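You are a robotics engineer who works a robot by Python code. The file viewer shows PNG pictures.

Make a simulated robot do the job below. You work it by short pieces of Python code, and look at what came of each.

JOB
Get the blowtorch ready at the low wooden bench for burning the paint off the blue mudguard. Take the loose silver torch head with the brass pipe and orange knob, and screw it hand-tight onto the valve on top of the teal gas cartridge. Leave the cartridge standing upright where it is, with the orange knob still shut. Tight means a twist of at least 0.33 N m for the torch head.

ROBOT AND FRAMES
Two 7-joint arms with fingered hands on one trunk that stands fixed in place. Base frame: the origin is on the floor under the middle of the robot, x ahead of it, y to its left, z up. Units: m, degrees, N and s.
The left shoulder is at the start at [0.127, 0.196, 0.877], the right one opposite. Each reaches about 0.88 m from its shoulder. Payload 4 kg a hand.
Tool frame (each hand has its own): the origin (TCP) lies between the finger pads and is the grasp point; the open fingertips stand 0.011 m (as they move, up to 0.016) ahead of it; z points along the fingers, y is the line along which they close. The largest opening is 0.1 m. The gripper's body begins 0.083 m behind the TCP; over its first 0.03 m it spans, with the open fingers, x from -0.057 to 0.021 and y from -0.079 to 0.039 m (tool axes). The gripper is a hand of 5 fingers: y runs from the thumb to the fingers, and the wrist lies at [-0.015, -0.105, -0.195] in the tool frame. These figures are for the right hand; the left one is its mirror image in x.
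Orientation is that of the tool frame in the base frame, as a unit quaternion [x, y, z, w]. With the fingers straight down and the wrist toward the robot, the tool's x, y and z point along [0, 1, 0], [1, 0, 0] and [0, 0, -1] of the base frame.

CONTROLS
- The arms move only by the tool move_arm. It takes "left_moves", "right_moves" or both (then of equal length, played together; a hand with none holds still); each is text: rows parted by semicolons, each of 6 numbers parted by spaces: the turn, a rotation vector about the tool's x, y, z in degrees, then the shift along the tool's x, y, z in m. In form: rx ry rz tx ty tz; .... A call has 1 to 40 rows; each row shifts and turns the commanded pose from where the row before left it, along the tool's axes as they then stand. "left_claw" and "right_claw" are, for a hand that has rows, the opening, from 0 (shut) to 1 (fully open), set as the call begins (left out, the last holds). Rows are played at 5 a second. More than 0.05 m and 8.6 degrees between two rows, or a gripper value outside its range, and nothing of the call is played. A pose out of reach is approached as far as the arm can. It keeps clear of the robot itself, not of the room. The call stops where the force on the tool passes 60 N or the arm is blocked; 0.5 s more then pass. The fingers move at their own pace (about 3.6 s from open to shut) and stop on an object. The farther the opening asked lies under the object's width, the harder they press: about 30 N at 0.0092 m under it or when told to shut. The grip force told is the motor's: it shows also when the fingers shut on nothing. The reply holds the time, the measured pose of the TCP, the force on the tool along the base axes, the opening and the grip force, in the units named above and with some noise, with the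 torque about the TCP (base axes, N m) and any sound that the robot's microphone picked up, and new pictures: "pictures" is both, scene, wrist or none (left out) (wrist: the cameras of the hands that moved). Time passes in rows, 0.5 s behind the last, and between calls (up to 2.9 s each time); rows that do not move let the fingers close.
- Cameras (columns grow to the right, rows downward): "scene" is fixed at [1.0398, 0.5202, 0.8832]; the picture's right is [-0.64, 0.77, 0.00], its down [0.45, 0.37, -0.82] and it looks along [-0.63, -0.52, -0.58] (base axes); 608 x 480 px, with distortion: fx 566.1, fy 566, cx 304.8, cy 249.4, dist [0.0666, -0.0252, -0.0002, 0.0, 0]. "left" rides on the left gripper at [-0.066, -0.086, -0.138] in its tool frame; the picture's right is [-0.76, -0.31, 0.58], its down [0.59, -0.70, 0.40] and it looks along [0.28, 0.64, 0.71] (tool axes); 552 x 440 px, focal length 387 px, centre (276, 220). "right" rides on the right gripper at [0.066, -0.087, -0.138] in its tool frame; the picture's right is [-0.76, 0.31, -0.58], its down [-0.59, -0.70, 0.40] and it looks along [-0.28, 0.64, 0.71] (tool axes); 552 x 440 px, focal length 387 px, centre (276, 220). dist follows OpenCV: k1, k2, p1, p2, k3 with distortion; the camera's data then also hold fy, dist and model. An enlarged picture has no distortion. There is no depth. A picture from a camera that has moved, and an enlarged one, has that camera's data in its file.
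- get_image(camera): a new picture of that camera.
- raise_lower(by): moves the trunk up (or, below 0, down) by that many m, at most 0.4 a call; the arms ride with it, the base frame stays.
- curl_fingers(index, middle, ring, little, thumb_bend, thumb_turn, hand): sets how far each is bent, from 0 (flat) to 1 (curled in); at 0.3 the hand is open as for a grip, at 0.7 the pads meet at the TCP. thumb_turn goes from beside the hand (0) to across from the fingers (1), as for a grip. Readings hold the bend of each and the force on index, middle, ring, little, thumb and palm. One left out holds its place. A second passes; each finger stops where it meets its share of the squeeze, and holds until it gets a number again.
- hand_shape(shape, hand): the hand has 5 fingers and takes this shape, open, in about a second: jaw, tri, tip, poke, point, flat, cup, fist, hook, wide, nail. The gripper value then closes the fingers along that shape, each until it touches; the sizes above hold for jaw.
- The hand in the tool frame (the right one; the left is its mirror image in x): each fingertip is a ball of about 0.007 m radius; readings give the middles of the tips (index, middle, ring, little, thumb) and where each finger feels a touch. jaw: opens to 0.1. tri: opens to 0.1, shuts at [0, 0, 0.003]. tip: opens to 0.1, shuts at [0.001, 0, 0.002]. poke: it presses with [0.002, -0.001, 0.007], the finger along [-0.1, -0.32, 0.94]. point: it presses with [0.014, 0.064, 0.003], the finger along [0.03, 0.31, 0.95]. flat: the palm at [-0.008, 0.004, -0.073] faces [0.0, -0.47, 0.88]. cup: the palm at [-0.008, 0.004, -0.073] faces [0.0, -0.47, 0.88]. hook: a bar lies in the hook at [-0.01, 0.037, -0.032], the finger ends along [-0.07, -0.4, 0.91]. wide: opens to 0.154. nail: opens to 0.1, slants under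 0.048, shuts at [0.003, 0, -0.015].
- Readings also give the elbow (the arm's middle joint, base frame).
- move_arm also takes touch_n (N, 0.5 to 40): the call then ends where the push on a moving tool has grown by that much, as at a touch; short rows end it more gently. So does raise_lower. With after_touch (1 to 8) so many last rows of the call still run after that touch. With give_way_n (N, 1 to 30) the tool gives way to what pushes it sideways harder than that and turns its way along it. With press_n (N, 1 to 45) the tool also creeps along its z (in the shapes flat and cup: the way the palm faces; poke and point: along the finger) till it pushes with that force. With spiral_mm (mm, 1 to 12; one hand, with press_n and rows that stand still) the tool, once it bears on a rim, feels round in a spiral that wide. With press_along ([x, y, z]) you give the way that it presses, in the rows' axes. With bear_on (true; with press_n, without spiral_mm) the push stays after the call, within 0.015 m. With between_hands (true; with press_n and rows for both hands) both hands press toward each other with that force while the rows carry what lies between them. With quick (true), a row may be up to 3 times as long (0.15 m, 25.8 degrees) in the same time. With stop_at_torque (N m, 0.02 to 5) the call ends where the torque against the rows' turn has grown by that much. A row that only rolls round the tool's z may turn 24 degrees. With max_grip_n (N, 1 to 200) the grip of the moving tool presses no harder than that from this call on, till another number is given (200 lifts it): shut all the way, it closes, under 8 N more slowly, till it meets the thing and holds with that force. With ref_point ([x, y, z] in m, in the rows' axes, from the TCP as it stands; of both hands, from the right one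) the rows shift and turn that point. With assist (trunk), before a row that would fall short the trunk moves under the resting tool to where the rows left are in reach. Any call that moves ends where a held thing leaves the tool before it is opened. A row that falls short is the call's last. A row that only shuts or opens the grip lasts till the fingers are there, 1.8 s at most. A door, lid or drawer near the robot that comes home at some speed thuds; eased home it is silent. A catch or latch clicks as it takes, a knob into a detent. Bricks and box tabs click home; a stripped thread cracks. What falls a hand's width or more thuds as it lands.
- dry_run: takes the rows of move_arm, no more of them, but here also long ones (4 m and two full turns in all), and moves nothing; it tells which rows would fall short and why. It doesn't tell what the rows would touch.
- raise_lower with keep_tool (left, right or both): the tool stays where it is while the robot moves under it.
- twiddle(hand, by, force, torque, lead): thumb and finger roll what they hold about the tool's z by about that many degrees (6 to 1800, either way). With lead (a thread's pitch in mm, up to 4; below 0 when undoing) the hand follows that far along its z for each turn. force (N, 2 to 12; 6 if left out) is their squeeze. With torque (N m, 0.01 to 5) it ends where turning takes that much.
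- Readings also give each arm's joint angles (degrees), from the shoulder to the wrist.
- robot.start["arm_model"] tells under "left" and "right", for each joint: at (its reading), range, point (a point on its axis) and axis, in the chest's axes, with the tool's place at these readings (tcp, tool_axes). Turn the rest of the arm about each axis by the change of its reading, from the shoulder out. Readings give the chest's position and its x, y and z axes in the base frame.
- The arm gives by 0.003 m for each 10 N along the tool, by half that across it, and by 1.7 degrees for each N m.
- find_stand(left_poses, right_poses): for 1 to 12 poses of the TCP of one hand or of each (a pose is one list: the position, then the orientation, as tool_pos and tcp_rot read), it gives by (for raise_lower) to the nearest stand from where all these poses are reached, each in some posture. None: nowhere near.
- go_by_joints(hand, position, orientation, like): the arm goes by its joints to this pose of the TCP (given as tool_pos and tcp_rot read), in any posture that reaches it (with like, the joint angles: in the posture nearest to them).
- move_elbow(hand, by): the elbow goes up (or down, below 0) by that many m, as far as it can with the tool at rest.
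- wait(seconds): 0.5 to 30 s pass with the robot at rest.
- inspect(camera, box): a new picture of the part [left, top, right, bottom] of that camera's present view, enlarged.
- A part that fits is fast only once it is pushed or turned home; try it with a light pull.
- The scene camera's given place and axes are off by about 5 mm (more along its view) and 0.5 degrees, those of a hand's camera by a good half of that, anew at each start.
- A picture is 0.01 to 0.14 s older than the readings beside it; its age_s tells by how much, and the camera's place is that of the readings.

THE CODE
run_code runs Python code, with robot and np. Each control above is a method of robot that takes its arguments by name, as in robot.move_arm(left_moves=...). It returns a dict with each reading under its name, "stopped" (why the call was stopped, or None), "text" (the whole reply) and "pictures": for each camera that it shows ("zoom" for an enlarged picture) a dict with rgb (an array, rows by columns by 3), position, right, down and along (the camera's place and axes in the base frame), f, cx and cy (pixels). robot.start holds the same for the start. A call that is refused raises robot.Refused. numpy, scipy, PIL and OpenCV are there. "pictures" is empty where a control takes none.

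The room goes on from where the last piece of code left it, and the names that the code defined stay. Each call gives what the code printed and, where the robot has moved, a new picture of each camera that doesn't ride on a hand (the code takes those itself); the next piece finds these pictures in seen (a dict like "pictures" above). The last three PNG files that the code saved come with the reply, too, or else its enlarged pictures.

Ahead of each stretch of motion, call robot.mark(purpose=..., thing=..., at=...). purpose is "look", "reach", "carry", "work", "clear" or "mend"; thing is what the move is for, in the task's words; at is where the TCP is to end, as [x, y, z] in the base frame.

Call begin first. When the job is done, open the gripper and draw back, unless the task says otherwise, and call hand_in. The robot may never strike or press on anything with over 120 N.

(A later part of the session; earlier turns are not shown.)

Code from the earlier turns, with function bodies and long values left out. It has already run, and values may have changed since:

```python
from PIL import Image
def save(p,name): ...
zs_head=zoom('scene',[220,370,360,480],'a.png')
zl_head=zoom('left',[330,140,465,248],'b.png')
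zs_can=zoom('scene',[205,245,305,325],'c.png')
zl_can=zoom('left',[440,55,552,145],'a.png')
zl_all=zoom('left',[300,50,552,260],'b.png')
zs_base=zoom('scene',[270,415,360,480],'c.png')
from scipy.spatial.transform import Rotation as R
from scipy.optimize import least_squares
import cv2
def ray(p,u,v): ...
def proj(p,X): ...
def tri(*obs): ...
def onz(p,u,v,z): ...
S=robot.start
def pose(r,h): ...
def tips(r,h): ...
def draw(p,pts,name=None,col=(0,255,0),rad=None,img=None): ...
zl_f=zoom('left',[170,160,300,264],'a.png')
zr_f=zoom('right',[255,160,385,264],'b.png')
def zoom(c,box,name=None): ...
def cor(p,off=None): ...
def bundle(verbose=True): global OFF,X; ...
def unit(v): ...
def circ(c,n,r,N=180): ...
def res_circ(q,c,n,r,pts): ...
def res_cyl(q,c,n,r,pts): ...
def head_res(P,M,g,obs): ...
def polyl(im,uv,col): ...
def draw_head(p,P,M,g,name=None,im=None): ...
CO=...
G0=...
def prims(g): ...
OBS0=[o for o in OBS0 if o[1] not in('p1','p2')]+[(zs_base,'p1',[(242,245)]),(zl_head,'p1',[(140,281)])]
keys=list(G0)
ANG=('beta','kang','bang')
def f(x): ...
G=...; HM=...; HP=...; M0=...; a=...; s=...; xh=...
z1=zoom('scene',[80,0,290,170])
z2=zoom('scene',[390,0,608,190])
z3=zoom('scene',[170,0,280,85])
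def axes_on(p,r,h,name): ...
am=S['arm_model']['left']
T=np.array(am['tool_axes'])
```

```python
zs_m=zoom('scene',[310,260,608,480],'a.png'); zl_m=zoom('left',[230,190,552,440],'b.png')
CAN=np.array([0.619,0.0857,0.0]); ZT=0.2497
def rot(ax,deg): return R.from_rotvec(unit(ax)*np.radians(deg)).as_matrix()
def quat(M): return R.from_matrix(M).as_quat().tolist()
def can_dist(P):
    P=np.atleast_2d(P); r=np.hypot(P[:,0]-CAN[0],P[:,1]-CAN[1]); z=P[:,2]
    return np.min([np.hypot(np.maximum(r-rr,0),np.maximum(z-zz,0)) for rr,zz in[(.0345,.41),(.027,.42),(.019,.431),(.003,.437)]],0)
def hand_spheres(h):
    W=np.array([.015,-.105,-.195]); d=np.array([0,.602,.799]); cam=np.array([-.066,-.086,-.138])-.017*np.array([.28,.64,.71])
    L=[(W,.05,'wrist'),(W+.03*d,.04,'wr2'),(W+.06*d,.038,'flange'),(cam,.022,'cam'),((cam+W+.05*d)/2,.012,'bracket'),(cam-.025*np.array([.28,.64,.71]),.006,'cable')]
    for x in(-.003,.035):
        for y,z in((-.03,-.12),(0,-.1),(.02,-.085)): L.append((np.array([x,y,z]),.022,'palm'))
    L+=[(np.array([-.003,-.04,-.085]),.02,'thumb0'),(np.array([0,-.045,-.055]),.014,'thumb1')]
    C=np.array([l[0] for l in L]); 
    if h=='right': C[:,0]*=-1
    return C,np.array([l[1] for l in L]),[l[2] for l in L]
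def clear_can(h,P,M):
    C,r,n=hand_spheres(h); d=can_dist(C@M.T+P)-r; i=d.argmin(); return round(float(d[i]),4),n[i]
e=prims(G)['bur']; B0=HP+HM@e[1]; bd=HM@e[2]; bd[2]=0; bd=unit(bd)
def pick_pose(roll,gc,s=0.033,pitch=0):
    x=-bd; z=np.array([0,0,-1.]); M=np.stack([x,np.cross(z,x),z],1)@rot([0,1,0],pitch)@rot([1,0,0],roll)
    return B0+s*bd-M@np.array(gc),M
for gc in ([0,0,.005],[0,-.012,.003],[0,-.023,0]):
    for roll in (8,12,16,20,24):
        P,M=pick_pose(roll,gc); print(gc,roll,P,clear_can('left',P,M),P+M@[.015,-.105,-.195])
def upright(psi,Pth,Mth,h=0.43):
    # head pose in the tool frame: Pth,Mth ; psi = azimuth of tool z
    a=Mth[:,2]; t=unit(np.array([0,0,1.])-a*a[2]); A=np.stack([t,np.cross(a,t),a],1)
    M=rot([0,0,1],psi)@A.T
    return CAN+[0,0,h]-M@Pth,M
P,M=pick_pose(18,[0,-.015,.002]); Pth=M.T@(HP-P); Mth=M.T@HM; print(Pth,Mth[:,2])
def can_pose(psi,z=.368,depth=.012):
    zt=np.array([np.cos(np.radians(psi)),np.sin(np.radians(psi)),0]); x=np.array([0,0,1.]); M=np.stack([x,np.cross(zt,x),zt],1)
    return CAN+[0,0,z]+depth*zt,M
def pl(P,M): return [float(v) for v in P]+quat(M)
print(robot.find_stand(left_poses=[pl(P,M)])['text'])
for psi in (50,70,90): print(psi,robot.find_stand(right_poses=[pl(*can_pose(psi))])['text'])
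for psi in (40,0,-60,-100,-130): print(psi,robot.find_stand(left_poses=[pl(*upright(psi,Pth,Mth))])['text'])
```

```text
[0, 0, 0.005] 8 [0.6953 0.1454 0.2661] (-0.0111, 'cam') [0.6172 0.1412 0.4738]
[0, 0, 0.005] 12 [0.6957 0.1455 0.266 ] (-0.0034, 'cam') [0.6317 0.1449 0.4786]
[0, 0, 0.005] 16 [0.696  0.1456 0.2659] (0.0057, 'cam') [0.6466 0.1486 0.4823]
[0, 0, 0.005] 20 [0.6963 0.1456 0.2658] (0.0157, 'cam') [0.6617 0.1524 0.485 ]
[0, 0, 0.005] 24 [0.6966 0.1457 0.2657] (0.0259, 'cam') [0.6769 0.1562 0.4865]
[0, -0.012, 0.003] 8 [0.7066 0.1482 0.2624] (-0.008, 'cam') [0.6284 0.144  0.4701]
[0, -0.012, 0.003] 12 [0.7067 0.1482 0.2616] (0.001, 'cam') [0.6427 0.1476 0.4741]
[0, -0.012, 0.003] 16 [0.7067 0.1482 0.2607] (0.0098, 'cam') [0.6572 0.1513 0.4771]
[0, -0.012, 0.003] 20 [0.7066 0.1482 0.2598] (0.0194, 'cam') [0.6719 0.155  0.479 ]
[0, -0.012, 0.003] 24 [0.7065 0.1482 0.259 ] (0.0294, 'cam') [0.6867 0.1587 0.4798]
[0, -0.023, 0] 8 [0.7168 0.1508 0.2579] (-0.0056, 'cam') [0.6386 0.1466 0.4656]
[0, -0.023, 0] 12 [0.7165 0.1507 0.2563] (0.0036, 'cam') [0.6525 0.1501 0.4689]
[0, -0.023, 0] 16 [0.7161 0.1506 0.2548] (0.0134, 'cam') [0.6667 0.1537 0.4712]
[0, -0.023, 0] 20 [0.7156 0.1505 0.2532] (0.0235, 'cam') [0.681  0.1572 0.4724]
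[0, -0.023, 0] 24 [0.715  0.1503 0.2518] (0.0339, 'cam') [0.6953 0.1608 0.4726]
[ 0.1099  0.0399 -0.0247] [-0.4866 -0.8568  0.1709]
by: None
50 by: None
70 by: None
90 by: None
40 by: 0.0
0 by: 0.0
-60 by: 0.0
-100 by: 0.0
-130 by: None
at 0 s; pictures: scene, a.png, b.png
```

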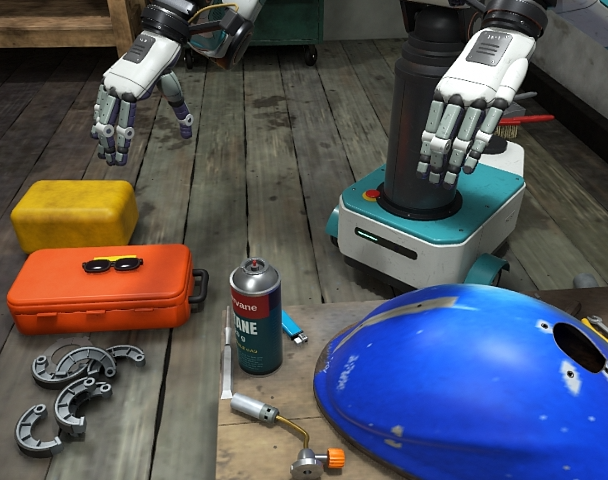

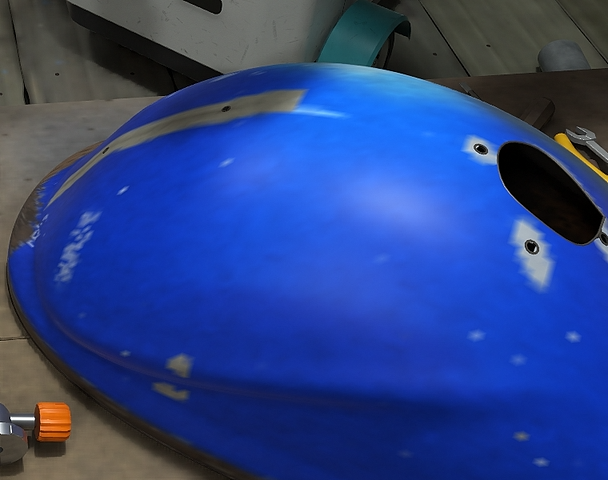

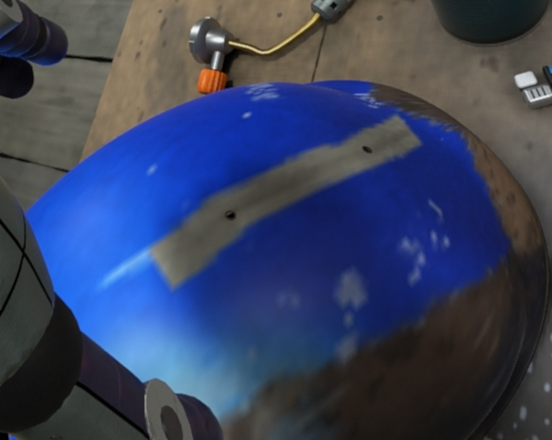

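```python
print('mud',tri((cor(zs_m),226,108),(cor(zl_m),230,215)),tri((cor(zs_m),105,150),(cor(zl_m),367,149)))
def rows_from(P0,M0,poses):
    out=[]
    for P,M in poses:
        rv=np.degrees(R.from_matrix(M0.T@M).as_rotvec()); t=M0.T@(P-P0)
        out.append(' '.join(['%.3f'%v for v in rv]+['%.5f'%v for v in t])); P0,M0=P,M
    return '; '.join(out)
def fk(h,q,chest):
    am=S['arm_model'][h]; Rm=np.eye(3); t=np.zeros(3); pts=[]
    for i in range(7):
        p=np.array(am['point'][i]); pts.append(Rm@p+t)
        Ri=rot(am['axis'][i],q[i]-am['at'][i]); t=t+Rm@(p-Ri@p); Rm=Rm@Ri
    c,A=chest
    return c+A@(Rm@np.array(am['tcp'])+t),A@Rm@np.array(am['tool_axes']).T,np.array(pts)@A.T+c
def chest_of(r): return np.array(r['chest position']),np.array(r['chest axes']).T
ch=chest_of(S)
for q4 in (2,10,20,30,40):
    q=list(S['left_joint angles']); q[3]=q4; pts=fk('left',q,ch)[2]; print(q4,np.linalg.norm(pts[5]-pts[1]),pts[1])
PL,ML=pose(S,'left'); PR,MR=pose(S,'right')
r=robot.dry_run(left_moves=rows_from(PL,ML,[(P+[0,0,.15],M),(P+[0,0,.1],M),(P+[0,0,.05],M),(P,M)])); print(r)
Pc,Mc=can_pose(70)
r=robot.dry_run(right_moves=rows_from(PR,MR,[(Pc+[0,0,.1],Mc),(Pc,Mc)])); print(r['text'])
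```

```text
mud (array([0.522 , 0.2826, 0.405 ]), [0.0002, 0.0002]) (array([0.5404, 0.2092, 0.339 ]), [0.0002, 0.0002])
2 0.6609826370786809 [0.1278 0.1961 0.8775]
10 0.6628190126384755 [0.1278 0.1961 0.8775]
20 0.6605810106049836 [0.1278 0.1961 0.8775]
30 0.6533235147178774 [0.1278 0.1961 0.8775]
40 0.6411019610217159 [0.1278 0.1961 0.8775]
{'stopped': None, 'text': 'left hand would fall short: row 4 (row 4: the arm is stretched; short by 0.018 m and 0.0 degrees; the last pose is in reach with the trunk moved by -0.05 m; with assist the robot looks for a place from which the rows are in reach)\nleft fingertips at the last pose, as now bent (base frame): [[0.761, 0.156, 0.243], [0.758, 0.172, 0.238], [0.756, 0.189, 0.242], [0.754, 0.204, 0.263], [0.655, 0.135, 0.275]]', 'left hand would fall short': 'row 4 (row 4: the arm is stretched; short by 0.018 m and 0.0 degrees; the last pose is in reach with the trunk moved by -0.05 m; with assist the robot looks for a place from which the rows are in reach)', 'left fingertips at the last pose, as now bent (base frame)': [[0.761, 0.156, 0.243], [0.758, 0.172, 0.238], [0.756, 0.189, 0.242], [0.754, 0.204, 0.263], [0.655, 0.135, 0.275]], 'pictures': {}}
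every row is in reach
right fingertips at the last pose, as now bent (base frame): [[0.674, 0.079, 0.375], [0.677, 0.082, 0.358], [0.676, 0.078, 0.341], [0.665, 0.06, 0.326], [0.569, 0.121, 0.369]]
at 0 s; pictures: scene
```

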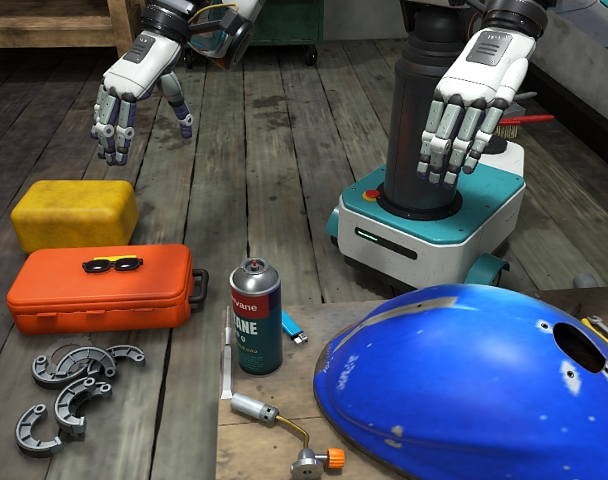

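```python
def ik(h,P,M,q0,chest,w=0.0005):
    rg=np.array(S['arm_model'][h]['range']); q0=np.clip(q0,rg[:,0]+.1,rg[:,1]-.1)
    def f(q):
        p,m,_=fk(h,q,chest); return np.r_[(p-P)*10,R.from_matrix(m@M.T).as_rotvec()*2,(q-q0)*w]
    s=least_squares(f,q0,bounds=(rg[:,0],rg[:,1])); return s.x,np.linalg.norm(s.fun[:3])/10,np.degrees(np.linalg.norm(s.fun[3:6])/2)
def interp(A,B,t):
    return A[0]+(B[0]-A[0])*t, A[1]@R.from_rotvec(t*R.from_matrix(A[1].T@B[1]).as_rotvec()).as_matrix()
ch2=(ch[0]+[0.02,0,-.055],ch[1])
q=np.array(S['left_joint angles']); cur=(PL,ML)
seq=[('pick',(P,M)),('lift',(P+[0,0,.15],M))]+[(psi,upright(psi,Pth,Mth)) for psi in (30,0,-30,-60,-90,-110,-120,-130)]
for n,T in seq:
    for t in np.linspace(.1,1,10): q,ep,er=ik('left',*interp(cur,T,t),q,ch2)
    cur=T; print(n,q.round(0),round(ep,4),round(er,1),fk('left',q,ch2)[2][3],fk('left',q,ch2)[2][5])
print(robot.dry_run(left_moves=rows_from(PL,ML,[T for n,T in seq[1:]]))['text'])
for psi in (50,70,90):
    q=np.array(S['right_joint angles'])
    for t in np.linspace(.1,1,10): q,ep,er=ik('right',*interp((PR,MR),can_pose(psi),t),q,ch2)
    print(psi,q.round(0),round(ep,4),round(er,1),fk('right',q,ch2)[2][3],fk('right',q,ch2)[2][5])
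```

```text
pick [ 57.   8. -30.  49.  13. -63.  34.] 0.0 0.0 [0.3696 0.2296 0.561 ] [0.6668 0.1537 0.4763]
lift [ 58.  14. -27.  76.  16. -90.  36.] 0.0 0.0 [0.3732 0.2629 0.5706] [0.6669 0.1536 0.6263]
30 [ 11. -23. -12. 125. -57. -65. 172.] 0.029 19.7 [0.1215 0.0563 0.5087] [0.4181 0.0656 0.6236]
0 [ 10. -18.  -6. 120. -40. -43. 169.] 0.0 0.0 [0.1123 0.0874 0.4975] [0.4217 0.0966 0.5715]
-30 [ 18.  15. -11. 117.   6. -43. 157.] 0.0 0.0 [0.1589 0.2806 0.4887] [0.4536 0.1938 0.5715]
-60 [ 39.  43. -34. 102.  63. -26. 129.] 0.0 0.0 [0.2519 0.4168 0.5793] [0.5298 0.262  0.5715]
-90 [ 53.  34. -34.  78. 105. -55.  77.] 0.0 0.0 [0.3251 0.3733 0.5862] [0.6299 0.283  0.5715]
-110 [ 65.  25. -38.  58. 110. -77.  61.] 0.0 0.0 [0.3861 0.325  0.6096] [0.6967 0.2673 0.5715]
-120 [ 72.  20. -41.  45. 110. -87.  52.] 0.0 0.0 [0.4171 0.2925 0.6304] [0.7271 0.2511 0.5715]
-130 [ 80.  12. -44.  26. 109. -98.  41.] 0.0 0.0 [0.4502 0.2445 0.6646] [0.7542 0.2298 0.5715]
left hand would fall short: row 2, 3, 4, 8, 9 (row 2: the arm would meet the robot's body; short by 0.04 m and 42.0 degrees; the last pose is in reach with the trunk moved by -0.05 m; with assist the robot looks for a place from which the rows are in reach)
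left fingertips at the last pose, as now bent (base frame): [[0.691, 0.004, 0.479], [0.677, 0.008, 0.47], [0.668, 0.019, 0.46], [0.669, 0.044, 0.453], [0.653, 0.053, 0.574]]
50 [ 17. -16. -15.  68.   3.  22.  71.] 0.0 0.0 [ 0.1565 -0.0957  0.4932] [0.4208 0.0132 0.3531]
70 [ 33.  10. -50.  68.  42.  23.  67.] 0.0 0.0 [ 0.2395 -0.2354  0.4928] [ 0.4576 -0.0502  0.3531]
90 [ 30. -10.  -1.  60.  98. -50. -28.] 0.0 0.0 [ 0.2308 -0.1361  0.4936] [ 0.5138 -0.0972  0.3531]
at 0 s; pictures: scene
```

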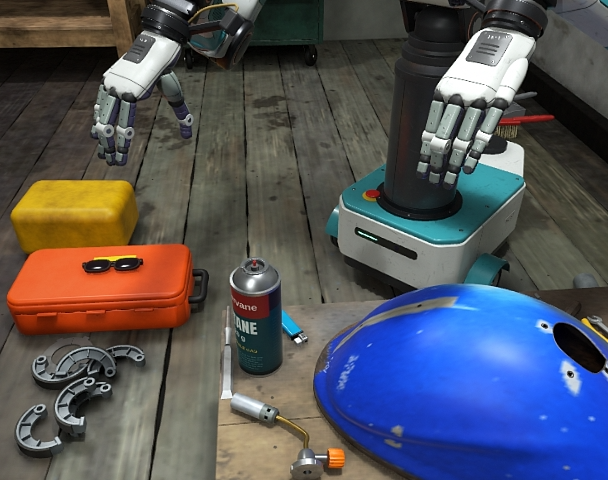

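```python
from scipy.interpolate import PchipInterpolator,CubicSpline
from scipy.spatial.transform import RotationSpline
def path(W,n=None,dmax=.03,amax=7.5):
    L=[0]
    for A,B in zip(W[:-1],W[1:]): L.append(L[-1]+max(np.linalg.norm(B[0]-A[0])/dmax,np.degrees(R.from_matrix(A[1].T@B[1]).magnitude())/amax,1e-3))
    L=np.array(L); fp=PchipInterpolator(L,np.array([w[0] for w in W]))
    Q=np.array([quat(w[1]) for w in W])
    for i in range(1,len(Q)):
        if Q[i]@Q[i-1]<0: Q[i]*=-1
    fq=PchipInterpolator(L,Q)
    u=np.linspace(0,L[-1],400); Ps=fp(u); Rs=R.from_quat(fq(u))
    ds=np.maximum(np.linalg.norm(np.diff(Ps,axis=0),axis=1)/dmax,np.degrees((Rs[:-1].inv()*Rs[1:]).magnitude())/amax); s=np.r_[0,np.cumsum(ds)]
    if n is None: n=int(np.ceil(s[-1]))+2
    v=np.array([min(1,(i+1)/3,(n-i)/3) for i in range(n)]); t=np.cumsum(v)/v.sum()*s[-1]; uu=np.interp(t,s,u)
    return [(fp(x),R.from_quat(fq(x)).as_matrix()) for x in uu]
def show(r,hs=('left','right')):
    print('t',r['time'],'stopped',r['stopped'],{k:r[k] for k in r if k not in('text','pictures','time','stopped','chest axes') and not k.startswith(('left_','right_'))})
    for h in hs:
        print({k[len(h)+1:]:r[k] for k in r if k.startswith(h+'_')})
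robot.mark(purpose='reach',thing='silver torch head',at=[0.467,0.269,0.527])
last=robot.raise_lower(by=-0.06); show(last)
```

```text
t 1.3 stopped None {'trunk travel left (down, up)': [-0.021, 0.725], 'chest position': [0.1325, 0.0009, 0.8236]}
{'tool_pos': [0.4648, 0.2695, 0.5036], 'tcp_rot': [0.706, 0.708, -0.027, -0.023], 'force': [-0.5, 0.7, 0.2], 'torque': [0.03, -0.01, -0.02], 'opening': 0.0998, 'grip_force': 0.1, 'shape': 'jaw', 'bend': [0.3, 0.3, 0.3, 0.3, 0.3, 0.98], 'finger forces': [0.0, 0.0, 0.0, 0.0, 0.0, 0.0], 'fingertips': [[-0.0061, 0.0543, 0.0001], [0.0108, 0.0566, 0.004], [0.0278, 0.0579, 0.0008], [0.0437, 0.0535, -0.0214], [-0.0001, -0.058, 0.0025]], 'joint angles': [13.7, 48.0, 3.8, 144.0, 34.7, -88.8, 35.3], 'elbow': [0.1314, 0.4534, 0.5867]}
{'tool_pos': [0.6225, -0.0899, 0.4915], 'tcp_rot': [0.706, 0.708, 0.0, -0.001], 'force': [1.4, -0.7, 0.4], 'torque': [-0.02, 0.03, 0.02], 'opening': 0.0998, 'grip_force': 0.1, 'shape': 'jaw', 'bend': [0.3, 0.3, 0.3, 0.3, 0.3, 0.98], 'finger forces': [0.0, 0.0, 0.1, 0.0, 0.0, 0.0], 'fingertips': [[0.0061, 0.0551, 0.0004], [-0.0115, 0.0565, 0.0042], [-0.0284, 0.0567, 0.0002], [-0.043, 0.0535, -0.021], [-0.0001, -0.0581, 0.0038]], 'joint angles': [46.4, 9.6, -23.5, 116.8, 1.9, -97.6, 25.5], 'elbow': [0.2927, -0.2443, 0.5061]}
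at 1 s; pictures: scene
```

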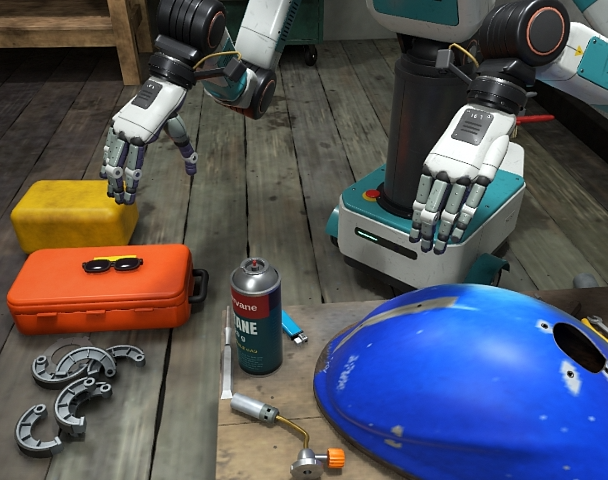

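```python
PL,ML=pose(last,'left'); PR,MR=pose(last,'right')
Pp,Mp=pick_pose(16,[0,-.022,0],pitch=-2.5)
hov=(Pp+[0.0,0,.07],Mp)
WL=[(PL,ML),(np.array([.66,.215,.46]),interp((PL,ML),hov,.75)[1]),(Pp+[0,0.01,.13],Mp),hov]
PSI_R=68
Pc,Mc=can_pose(PSI_R)
pre=(Pc-0.075*Mc[:,2],Mc)
WR=[(PR,MR),(np.array([.59,-.03,.40]),interp((PR,MR),pre,.75)[1]),pre]
pr_=path(WR); pl_=path(WL,n=len(pr_)); print(len(pr_))
for a,b in zip(pl_,pr_):
    tl_=np.array(last['left_fingertips'])@a[1].T+a[0]; tr_=np.array(last['right_fingertips'])@b[1].T+b[0]
    print(a[0],clear_can('left',*a),can_dist(tl_).min().round(3),b[0],clear_can('right',*b),can_dist(tr_).min().round(3))
print(clear_can('left',Pp,Mp))
print(robot.dry_run(left_moves=rows_from(PL,ML,pl_+[(Pp,Mp)]),right_moves=rows_from(PR,MR,pr_+[(Pc,Mc)]))['text'])
print(np.array(last['left_fingertips'])@Mp.T+Pp); print(np.array(last['right_fingertips'])@Mc.T+Pc)
```

```text
15
[0.4746 0.2686 0.5035] (0.229, 'palm') 0.187 [ 0.6203 -0.0898  0.4887] (0.1848, 'thumb1') 0.164
[0.4941 0.2664 0.5028] (0.2191, 'palm') 0.178 [ 0.6162 -0.0891  0.4829] (0.1843, 'thumb1') 0.161
[0.5231 0.2618 0.5003] (0.2052, 'palm') 0.166 [ 0.6105 -0.0869  0.4741] (0.1818, 'thumb1') 0.156
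[0.5516 0.2558 0.4961] (0.1923, 'palm') 0.156 [ 0.6056 -0.0833  0.4652] (0.1779, 'thumb1') 0.15
[0.5794 0.2483 0.4902] (0.1807, 'palm') 0.147 [ 0.6013 -0.0783  0.4561] (0.1728, 'thumb1') 0.143
[0.6064 0.2393 0.4825] (0.1657, 'thumb1') 0.14 [ 0.5977 -0.0722  0.4468] (0.1665, 'thumb1') 0.136
[0.6322 0.2289 0.473 ] (0.1473, 'thumb1') 0.129 [ 0.5948 -0.065   0.4373] (0.1593, 'thumb1') 0.128
[0.6566 0.2169 0.4618] (0.1301, 'thumb1') 0.108 [ 0.5926 -0.0568  0.4277] (0.1512, 'thumb1') 0.119
[0.678  0.2025 0.4476] (0.1128, 'thumb1') 0.086 [ 0.5911 -0.0478  0.4179] (0.1425, 'thumb1') 0.109
[0.6955 0.1867 0.43  ] (0.0955, 'thumb1') 0.065 [ 0.5902 -0.0379  0.4078] (0.1333, 'thumb1') 0.1
[0.7092 0.1713 0.409 ] (0.0788, 'thumb1') 0.048 [ 0.59   -0.0271  0.3974] (0.124, 'thumb1') 0.09
[0.7152 0.1596 0.3831] (0.0598, 'thumb1') 0.039 [ 0.591  -0.0116  0.3873] (0.1112, 'thumb1') 0.076
[0.7152 0.1532 0.3543] (0.0454, 'thumb1') 0.034 [0.5929 0.0073 0.3776] (0.095, 'thumb1') 0.062
[0.7152 0.1507 0.3349] (0.043, 'thumb1') 0.032 [0.5945 0.0206 0.3712] (0.0835, 'thumb1') 0.053
[0.7152 0.1501 0.3251] (0.0426, 'thumb1') 0.031 [0.5954 0.0273 0.368 ] (0.0778, 'thumb1') 0.047
(0.0115, 'cam')
every row is in reach
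left fingertips at the last pose, as now bent (base frame): [[0.767, 0.157, 0.238], [0.764, 0.173, 0.233], [0.762, 0.19, 0.236], [0.759, 0.206, 0.257], [0.659, 0.137, 0.266]]
right fingertips at the last pose, as now bent (base frame): [[0.674, 0.075, 0.373], [0.677, 0.078, 0.356], [0.676, 0.075, 0.339], [0.664, 0.057, 0.324], [0.57, 0.121, 0.367]]
[[0.7675 0.1563 0.2403]
 [0.7645 0.1728 0.2352]
 [0.7624 0.1899 0.2371]
 [0.7601 0.2067 0.259 ]
 [0.6604 0.1368 0.2686]]
[[0.6747 0.0766 0.3741]
 [0.6775 0.0796 0.3565]
 [0.6761 0.0758 0.3396]
 [0.6652 0.0573 0.325 ]
 [0.571  0.1221 0.3679]]
at 1 s; pictures: scene
```

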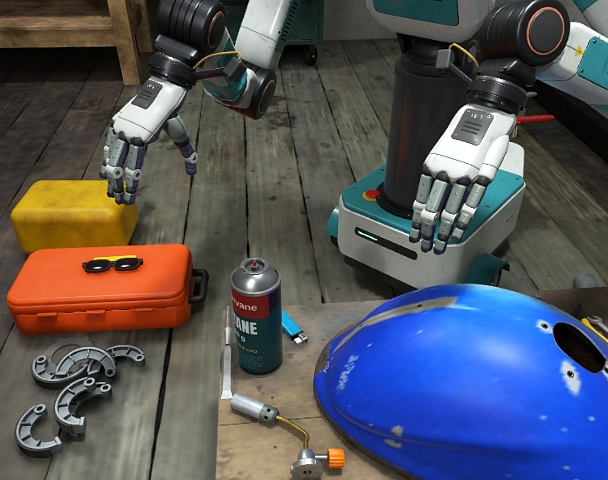

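```python
def grab(c,name=None):
    p=robot.get_image(camera=c)['pictures'][c]; p['cam']=c
    if name: save(p,name)
    return p
l1=grab('left')
def zoom_at(c,Pw,half,name=None):
    p=grab(c); H,W_=p['rgb'].shape[:2]; q=cor(p); uv=proj(q,Pw)[0]
    if c=='scene':
        xy=(uv-[p['cx'],p['cy']])/p['f']; r2=xy@xy; uv=np.array([p['cx'],p['cy']])+p['f']*xy*(1+.0666*r2-.0252*r2*r2)
    d=(Pw-q['position'])@q['along']; hw=min(half*p['f']/d,W_/2); hh=hw*H/W_
    u=np.clip(uv[0],hw,W_-hw); v=np.clip(uv[1],hh,H-hh)
    return zoom(c,[u-hw,v-hh,u+hw,v+hh],name)
zl1_head=zoom_at('left',np.array([.70,.2,.26]),.1); zl1_can=zoom_at('left',X['valve'],.04)
robot.mark(purpose='reach',thing='silver torch head',at=[float(v) for v in hov[0]])
last=robot.move_arm(left_moves=rows_from(PL,ML,pl_),right_moves=rows_from(PR,MR,pr_),left_claw=0.36,right_claw=1.0); show(last)
print(hov[0],quat(hov[1]),pre[0],quat(pre[1]))
l2=grab('left','a.png'); r2=grab('right','b.png')
```

```text
t 4.8 stopped None {"left joints allow a turn about the tool's z of": [70.0, -60.0], "right joints allow a turn about the tool's z of": [10.0, -70.0], 'trunk travel left (down, up)': [-0.021, 0.725], 'chest position': [0.1328, 0.0007, 0.8241]}
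{'tool_pos': [0.7148, 0.1483, 0.3222], 'tcp_rot': [0.614, 0.777, -0.12, -0.072], 'force': [-0.7, -0.1, -0.4], 'torque': [0.02, -0.03, -0.01], 'opening': 0.0357, 'grip_force': 0.1, 'shape': 'jaw', 'bend': [0.56, 0.56, 0.55, 0.57, 0.56, 1.0], 'finger forces': [0.1, 0.0, 0.0, 0.0, 0.0, 0.0], 'fingertips': [[-0.0061, 0.0247, 0.0044], [0.0111, 0.0262, 0.003], [0.0269, 0.0257, 0.001], [0.0434, 0.0268, -0.0118], [0.0001, -0.0264, 0.0029]], 'joint angles': [60.7, 13.9, -31.1, 66.9, 16.8, -74.0, 37.0], 'elbow': [0.3618, 0.2636, 0.5543]}
{'tool_pos': [0.5938, 0.0257, 0.3676], 'tcp_rot': [0.585, 0.396, 0.587, -0.395], 'force': [-0.5, -0.3, 0.2], 'torque': [-0.01, 0.01, 0.01], 'opening': 0.0998, 'grip_force': 0.0, 'shape': 'jaw', 'bend': [0.3, 0.3, 0.3, 0.3, 0.3, 0.98], 'finger forces': [0.0, 0.0, 0.1, 0.0, 0.0, 0.0], 'fingertips': [[0.0061, 0.0551, 0.0004], [-0.0115, 0.0565, 0.0042], [-0.0284, 0.0567, 0.0002], [-0.043, 0.0535, -0.021], [-0.0001, -0.0581, 0.0038]], 'joint angles': [37.0, 24.5, -57.5, 80.0, 61.9, 28.6, 55.8], 'elbow': [0.2274, -0.3164, 0.5013]}
[0.7152 0.1501 0.3251] [0.6111711478723812, 0.7788730460796065, -0.12300940093894754, -0.06852221084927326] [0.5954 0.0273 0.368 ] [0.5862180894121043, 0.39540909403555957, 0.5862180894121043, -0.39540909403555957]
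at 5 s; pictures: scene, a.png, b.png
```

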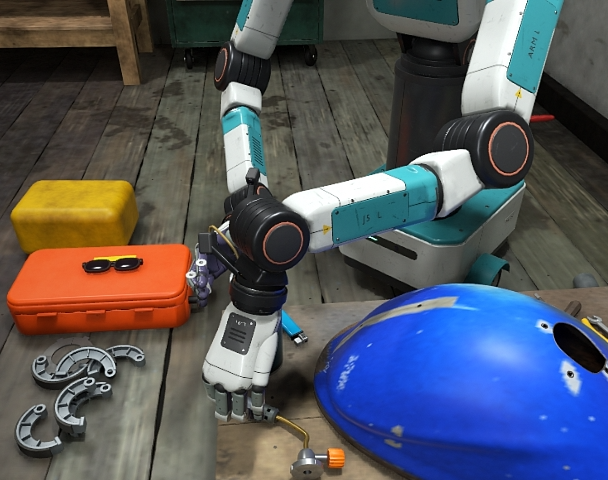

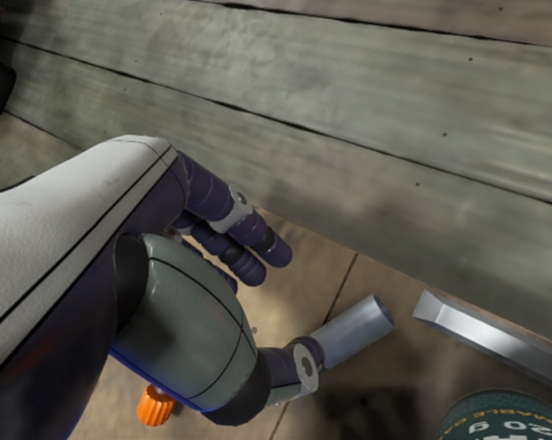

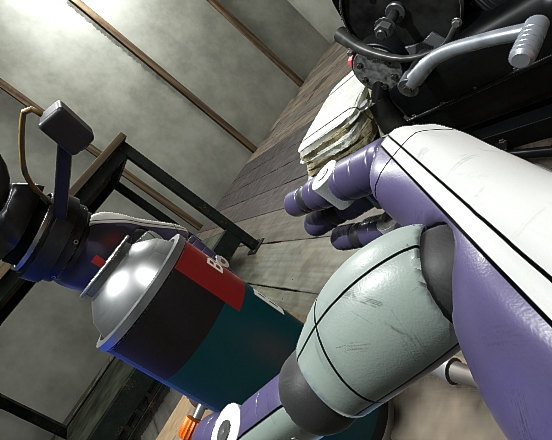

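```python
def cmd_pose(h,last_):
    # pose from which the next rows start, from dry runs (nothing moves)
    P0,M0=pose(last_,h); rng=np.random.default_rng(0); D=[]
    for i in range(8):
        rv=unit(rng.normal(size=3))*(170 if i%2 else 0); t=unit(rng.normal(size=3))*.6
        rr=robot.dry_run(**{h+'_moves':'0 0 0 %.5f %.5f %.5f; %.3f %.3f %.3f 0 0 0'%(*t,*rv)})
        D.append((R.from_rotvec(np.radians(rv)).as_matrix(),t,np.array(rr[h+' fingertips at the last pose, as now bent (base frame)'])))
    def f(x):
        M=R.from_rotvec(x[3:6]).as_matrix()@M0; T=x[6:].reshape(5,3)
        return np.concatenate([((T@Q.T+t)@M.T+x[:3]-Y).ravel() for Q,t,Y in D])
    s=least_squares(f,np.r_[P0,0,0,0,np.ravel(last_[h+'_fingertips'])])
    print(h,'rms',np.sqrt(np.mean(s.fun**2)).round(5),'dP',s.x[:3]-P0,'dR',np.degrees(s.x[3:6]))
    return s.x[:3],R.from_rotvec(s.x[3:6]).as_matrix()@M0
import time; t0=time.time()
CL=cmd_pose('left',last); CR=cmd_pose('right',last); print(time.time()-t0)
zl2_b=zoom_at('left',B0+.05*bd,.05); draw_head(zl2_b,HP,HM,G,'a.png')
def draw_can(p,name=None,im=None):
    q=cor(p); im=np.ascontiguousarray(p['rgb'].astype(np.uint8)).copy() if im is None else im
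    for r_,z_ in[(.0344,.41),(.0187,.4303),(.002,.4368),(.0344,.2524)]: polyl(im,proj(q,circ(CAN+[0,0,z_],[0,0,1],r_)),(0,255,0))
    if name: Image.fromarray(im).save(name)
    return im
zr2_can=zoom_at('right',X['valve'],.04); draw_can(zr2_can,'b.png'); draw_can(zl1_can,'c.png')
```

```text
left rms 0.00026 dP [-0.0005  0.0016  0.0009] dR [-0.1837  0.1272  0.2966]
right rms 0.00024 dP [ 0.0006  0.001  -0.0006] dR [-0.1062  0.1353 -0.1423]
14.381036758422852
at 5 s; pictures: scene, a.png, b.png, c.png
```

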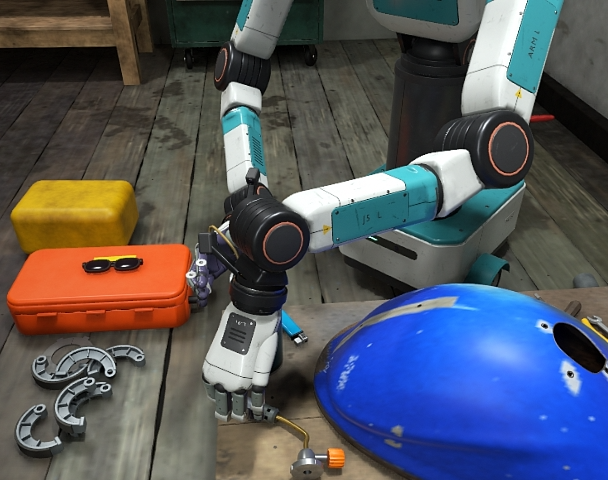

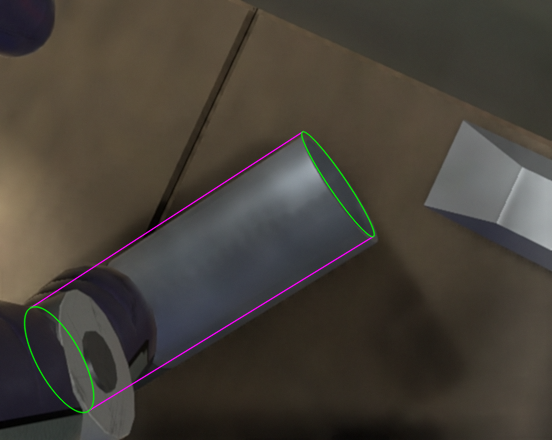

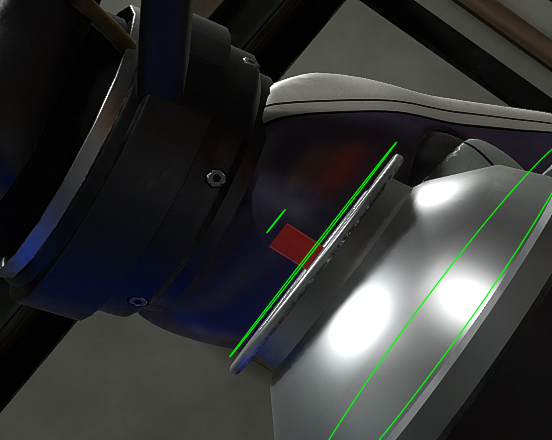

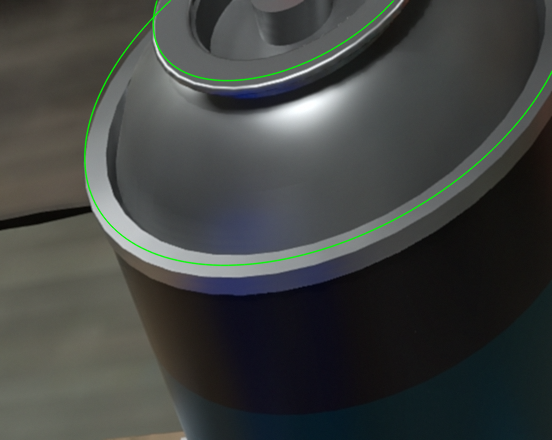

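```python
robot.mark(purpose='reach',thing='silver torch head',at=[float(v) for v in Pp])
last=robot.curl_fingers(hand='left',index=.73,middle=.73,ring=.72,thumb_bend=.38); show(last,['left'])
print(np.array(last['left_fingertips'])@Mp.T+Pp, B0+.033*bd)
l3=grab('left','a.png'); zoom_at('right',np.array(last['left_tool_pos'])+[-.02,0,.03],.08,'b.png')
```

```text
t 6.7 stopped None {'trunk travel left (down, up)': [-0.021, 0.725], 'chest position': [0.1327, 0.0007, 0.8241]}
{'tool_pos': [0.7151, 0.1477, 0.3241], 'tcp_rot': [0.614, 0.777, -0.12, -0.072], 'force': [0.9, -0.5, 0.0], 'mean force': [0.06, 0.05, -0.06], 'torque': [0.01, -0.02, 0.0], 'opening': 0.0366, 'grip_force': 0.1, 'shape': 'fingers', 'bend': [0.72, 0.73, 0.72, 0.57, 0.37, 1.0], 'finger forces': [0.0, 0.0, 0.0, 0.0, 0.0, 0.0], 'fingertips': [[-0.0055, 0.0029, 0.0012], [0.0102, 0.0021, -0.0001], [0.027, 0.003, -0.0012], [0.0434, 0.0268, -0.0118], [0.003, -0.0482, 0.0037]], 'joint angles': [60.8, 13.8, -31.1, 67.0, 16.8, -74.1, 37.0], 'elbow': [0.3618, 0.2636, 0.5543]}
[[0.719  0.1453 0.2533]
 [0.7147 0.1605 0.2541]
 [0.7118 0.1771 0.2542]
 [0.7328 0.1994 0.2571]
 [0.6685 0.1419 0.2646]] [0.6947 0.1452 0.2611]
at 7 s; pictures: scene, a.png, b.png
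```

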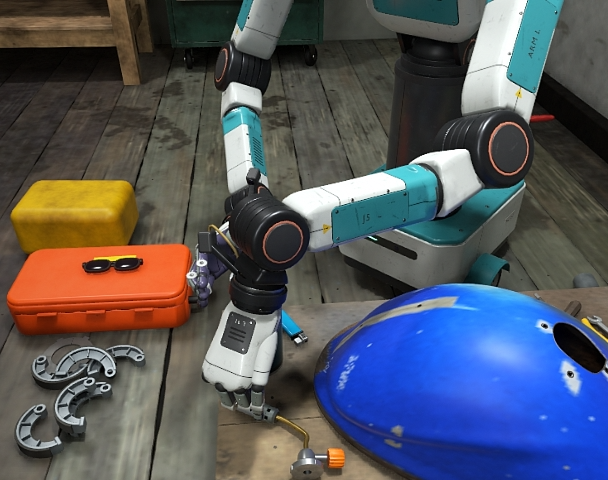

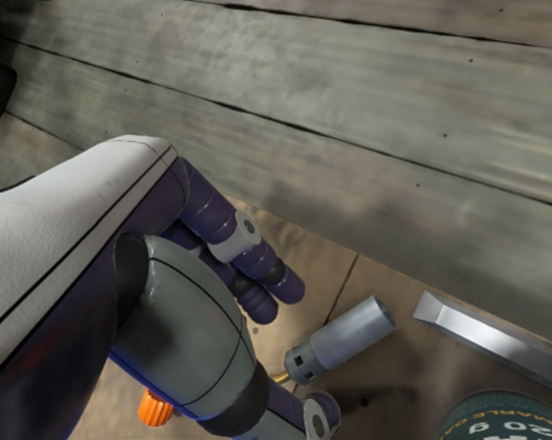

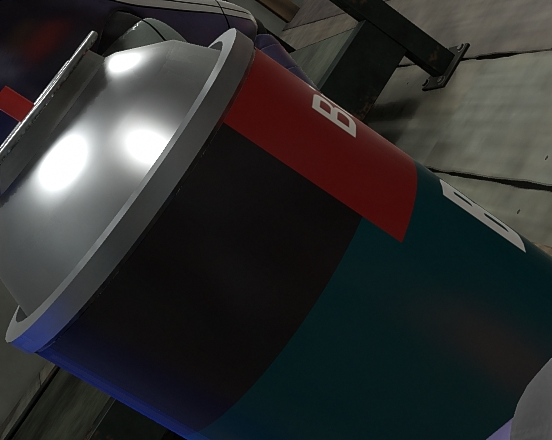

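```python
TL=np.array([[-.0058,.003,.001],[.0106,.0024,.0003],[.027,.003,-.0012],[.0434,.0268,-.0118],[.002,-.048,.0035]])
_,Mp=pick_pose(15.5,[0,0,0],pitch=-3.5)
lat=np.cross([0,0,-1.],-bd)
gc=B0+.033*bd
ft=(TL[:3]@Mp.T)
Pp=gc.copy(); Pp+=lat*(0.0174+0.0015-(ft@lat).mean()); Pp[2]=0.2583-ft[:,2].mean()
print(Pp,clear_can('left',Pp,Mp)); print(TL@Mp.T+Pp)
WL=[CL,(Pp+lat*.006+[0,0,.016],Mp),(Pp+lat*.003+[0,0,.003],Mp),(Pp,Mp)]
pl_=path(WL,dmax=.008); pr_=path([CR,(Pc,Mc)],n=len(pl_)); print(len(pl_))
robot.mark(purpose='reach',thing='silver torch head',at=[float(v) for v in Pp])
last=robot.move_arm(left_moves=rows_from(*CL,pl_),right_moves=rows_from(*CR,pr_)); show(last)
CL=pl_[-1]; CR=pr_[-1]
l4=grab('left','a.png'); r4=grab('right','b.png'); z=zoom_at('left',gc,.045); im=draw_head(z,HP,HM,G); draw(cor(z),tips(last,'left'),'c.png',rad=.007,img=im,col=(255,255,0)); zl4=z
```

```text
[0.7104 0.1492 0.2597] (0.0094, 'cam')
[[0.7144 0.1441 0.2583]
 [0.71   0.1599 0.2582]
 [0.7069 0.1761 0.2584]
 [0.7279 0.1985 0.2613]
 [0.664  0.1402 0.269 ]]
11
t 9.4 stopped None {"left joints allow a turn about the tool's z of": [60.0, -50.0], "right joints allow a turn about the tool's z of": [10.0, -50.0], 'trunk travel left (down, up)': [-0.021, 0.725], 'chest position': [0.1326, 0.0008, 0.8241]}
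{'tool_pos': [0.7118, 0.149, 0.2596], 'tcp_rot': [0.612, 0.779, -0.125, -0.06], 'force': [-1.1, 0.1, -0.1], 'torque': [-0.02, 0.0, -0.01], 'opening': 0.0366, 'grip_force': 0.1, 'shape': 'fingers', 'bend': [0.72, 0.73, 0.72, 0.57, 0.37, 1.0], 'finger forces': [0.0, 0.0, 0.1, 0.0, 0.0, 0.1], 'fingertips': [[-0.0055, 0.0029, 0.0012], [0.0102, 0.0021, -0.0001], [0.027, 0.003, -0.0012], [0.0434, 0.0268, -0.0118], [0.003, -0.0482, 0.0037]], 'joint angles': [59.5, 11.3, -31.1, 55.9, 15.6, -62.3, 36.1], 'elbow': [0.359, 0.2468, 0.548]}
{'tool_pos': [0.6238, 0.0952, 0.3671], 'tcp_rot': [0.585, 0.397, 0.586, -0.395], 'force': [1.0, 0.5, 0.3], 'torque': [0.0, -0.03, -0.02], 'opening': 0.0998, 'grip_force': 0.1, 'shape': 'jaw', 'bend': [0.3, 0.3, 0.3, 0.3, 0.3, 0.98], 'finger forces': [0.0, 0.0, 0.0, 0.0, 0.1, 0.0], 'fingertips': [[0.0061, 0.0551, 0.0004], [-0.0115, 0.0565, 0.0042], [-0.0284, 0.0567, 0.0002], [-0.043, 0.0535, -0.021], [-0.0001, -0.0581, 0.0038]], 'joint angles': [41.0, 13.2, -56.9, 70.6, 61.2, 26.6, 52.7], 'elbow': [0.2531, -0.2515, 0.4914]}
at 9 s; pictures: scene, a.png, b.png, c.png
```

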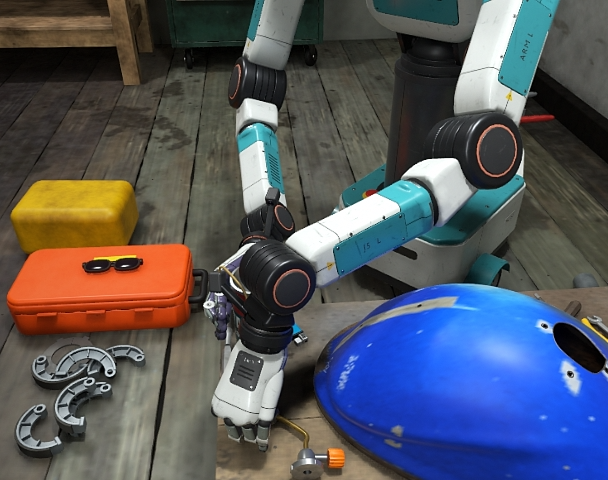

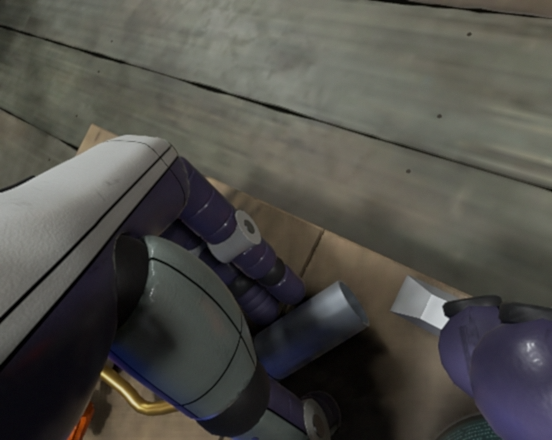

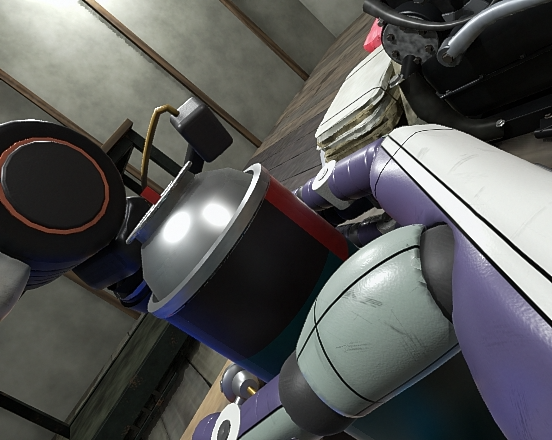

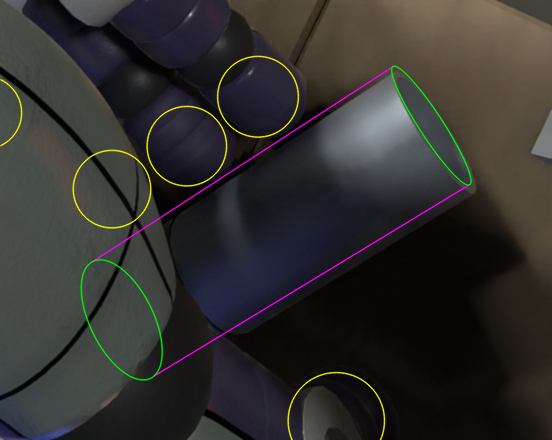

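```python
zr4_can=zoom_at('right',X['valve']-[0,0,.01],.048); draw_can(zr4_can,'a.png')
zs4=zoom_at('scene',gc+[.015,.015,0],.045); im=draw_head(zs4,HP,HM,G); draw(cor(zs4),TL@CL[1].T+CL[0],'b.png',rad=.007,img=im,col=(255,255,0))
print(CR[1].T@(CAN+[0,0,.368]-np.array(last['right_tool_pos'])))
for h,p in(('left',l4),('right',r4)):
    P_,M_=pose(last,h); print(M_.T@(p['position']-P_))
for h,p in(('left',zl_f),('right',zr_f)):
    P_,M_=pose(S,h); print(M_.T@(p['position']-P_))
```

```text
[ 0.0009 -0.0009 -0.0106]
[-0.0673 -0.0858 -0.1385]
[ 0.0666 -0.0866 -0.1365]
[-0.0668 -0.0865 -0.1384]
[ 0.0678 -0.0881 -0.1382]
at 9 s; pictures: a.png, b.png
```

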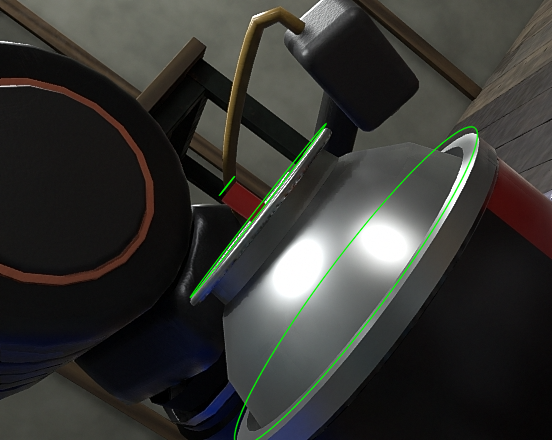

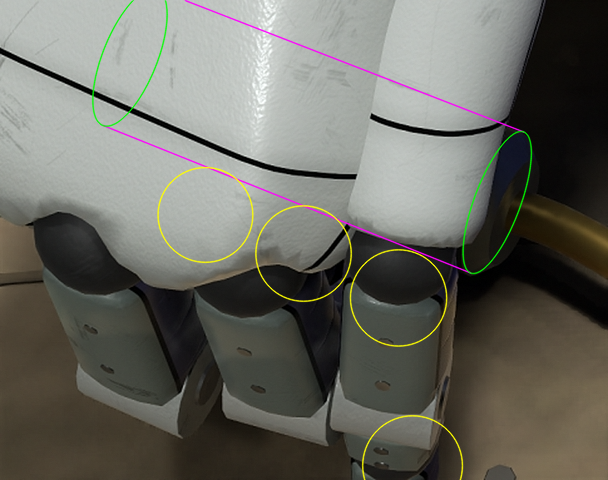

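```python
tgt=(Pp-lat*.0016-[0,0,.002],Mp)
pl_=[interp(CL,tgt,t) for t in (.25,.5,.75,1)]
robot.mark(purpose='reach',thing='silver torch head',at=[float(v) for v in tgt[0]])
last=robot.move_arm(left_moves=rows_from(*CL,pl_),touch_n=2.5); show(last,['left'])
CL=tgt if last['stopped'] is None else cmd_pose('left',last)
z=zoom_at('left',gc,.045); im=draw_head(z,HP,HM,G); draw(cor(z),tips(last,'left'),'c.png',rad=.007,img=im,col=(255,255,0)); zl5=z
```

```text
t 10.6 stopped stopped in row 4 (left hand): the force on the tool changed by as much as was asked; the commanded pose now lies on the row's line, as far along as the tool got {"left joints allow a turn about the tool's z of": [60.0, -50.0], 'trunk travel left (down, up)': [-0.022, 0.725], 'chest position': [0.1326, 0.0007, 0.8241], 'stopped in row 4 (left hand)': "the force on the tool changed by as much as was asked; the commanded pose now lies on the row's line, as far along as the tool got"}
{'tool_pos': [0.7122, 0.1483, 0.2587], 'tcp_rot': [0.612, 0.779, -0.125, -0.06], 'force': [0.0, -0.1, 1.2], 'torque': [0.0, 0.0, -0.01], 'opening': 0.0384, 'grip_force': 0.4, 'shape': 'fingers', 'bend': [0.73, 0.73, 0.72, 0.57, 0.37, 1.0], 'finger forces': [1.5, 0.0, 0.0, 0.0, 0.0, 0.0], 'fingertips': [[-0.0065, 0.0048, -0.0003], [0.0102, 0.0021, -0.0001], [0.027, 0.003, -0.0012], [0.0434, 0.0268, -0.0118], [0.003, -0.0482, 0.0037]], 'touch': [[-0.0018, 0.007, 0.0086], None, None, None, None], 'joint angles': [59.4, 11.3, -31.0, 56.1, 15.5, -62.3, 36.2], 'elbow': [0.3579, 0.2474, 0.5447]}
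left rms 0.00023 dP [-0.0018  0.0007  0.0009] dR [-0.0519 -0.1284 -0.05  ]
at 11 s; pictures: scene, c.png
```

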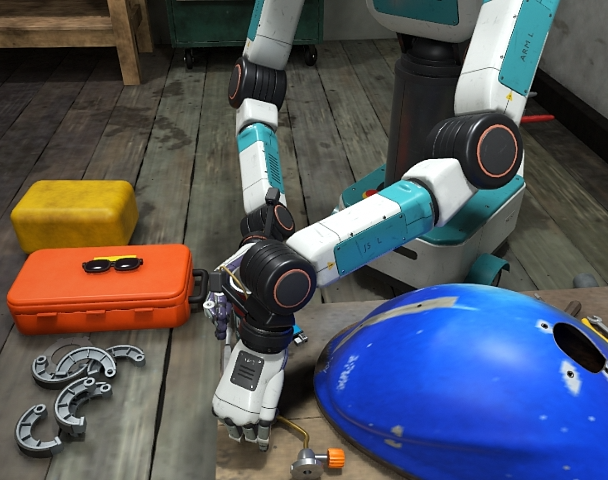

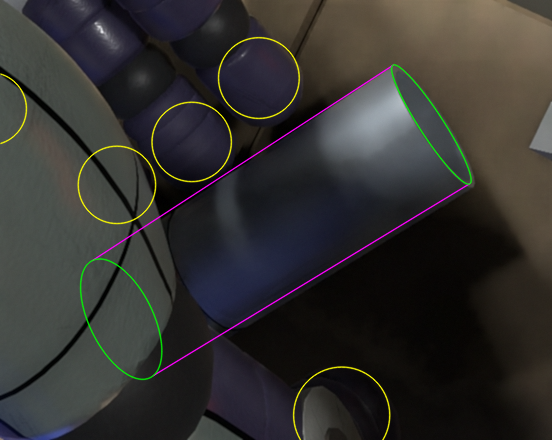

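```python
robot.mark(purpose='reach',thing='silver torch head',at=[float(v) for v in CL[0]])
last=robot.curl_fingers(hand='left',thumb_bend=.53); show(last,['left'])
z=zoom_at('left',gc,.045); im=draw_head(z,HP,HM,G); draw(cor(z),np.array(last['left_fingertips'])@CL[1].T+CL[0],'c.png',rad=.007,img=im,col=(255,255,0)); zl6=z
print(np.array(last['left_fingertips'])@CL[1].T+CL[0])
```

```text
t 11.9 stopped None {'trunk travel left (down, up)': [-0.022, 0.725], 'chest position': [0.1325, 0.0007, 0.8242]}
{'tool_pos': [0.7127, 0.1482, 0.2601], 'tcp_rot': [0.612, 0.779, -0.124, -0.059], 'force': [0.5, -0.5, 2.5], 'mean force': [-0.16, 0.09, 1.27], 'torque': [0.04, 0.0, -0.04], 'opening': 0.0211, 'grip_force': 4.7, 'shape': 'fingers', 'bend': [0.71, 0.72, 0.72, 0.57, 0.55, 1.0], 'finger forces': [0.8, 5.2, 0.0, 0.0, 3.4, 0.1], 'fingertips': [[-0.0062, 0.0067, 0.0011], [0.0087, 0.003, 0.0021], [0.0271, 0.004, -0.002], [0.0434, 0.0268, -0.0118], [-0.001, -0.0288, 0.0028]], 'touch': [[-0.0016, 0.0095, 0.0091], [0.0099, -0.0006, 0.0031], None, None, [0.0003, -0.0229, 0.0038]], 'joint angles': [59.5, 11.4, -31.0, 56.2, 15.6, -62.4, 36.1], 'elbow': [0.358, 0.247, 0.5448]}
[[0.718  0.1444 0.2571]
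 [0.7106 0.1579 0.2562]
 [0.7081 0.1764 0.2588]
 [0.7279 0.1984 0.2612]
 [0.683  0.1414 0.2646]]
at 12 s; pictures: scene, c.png
```

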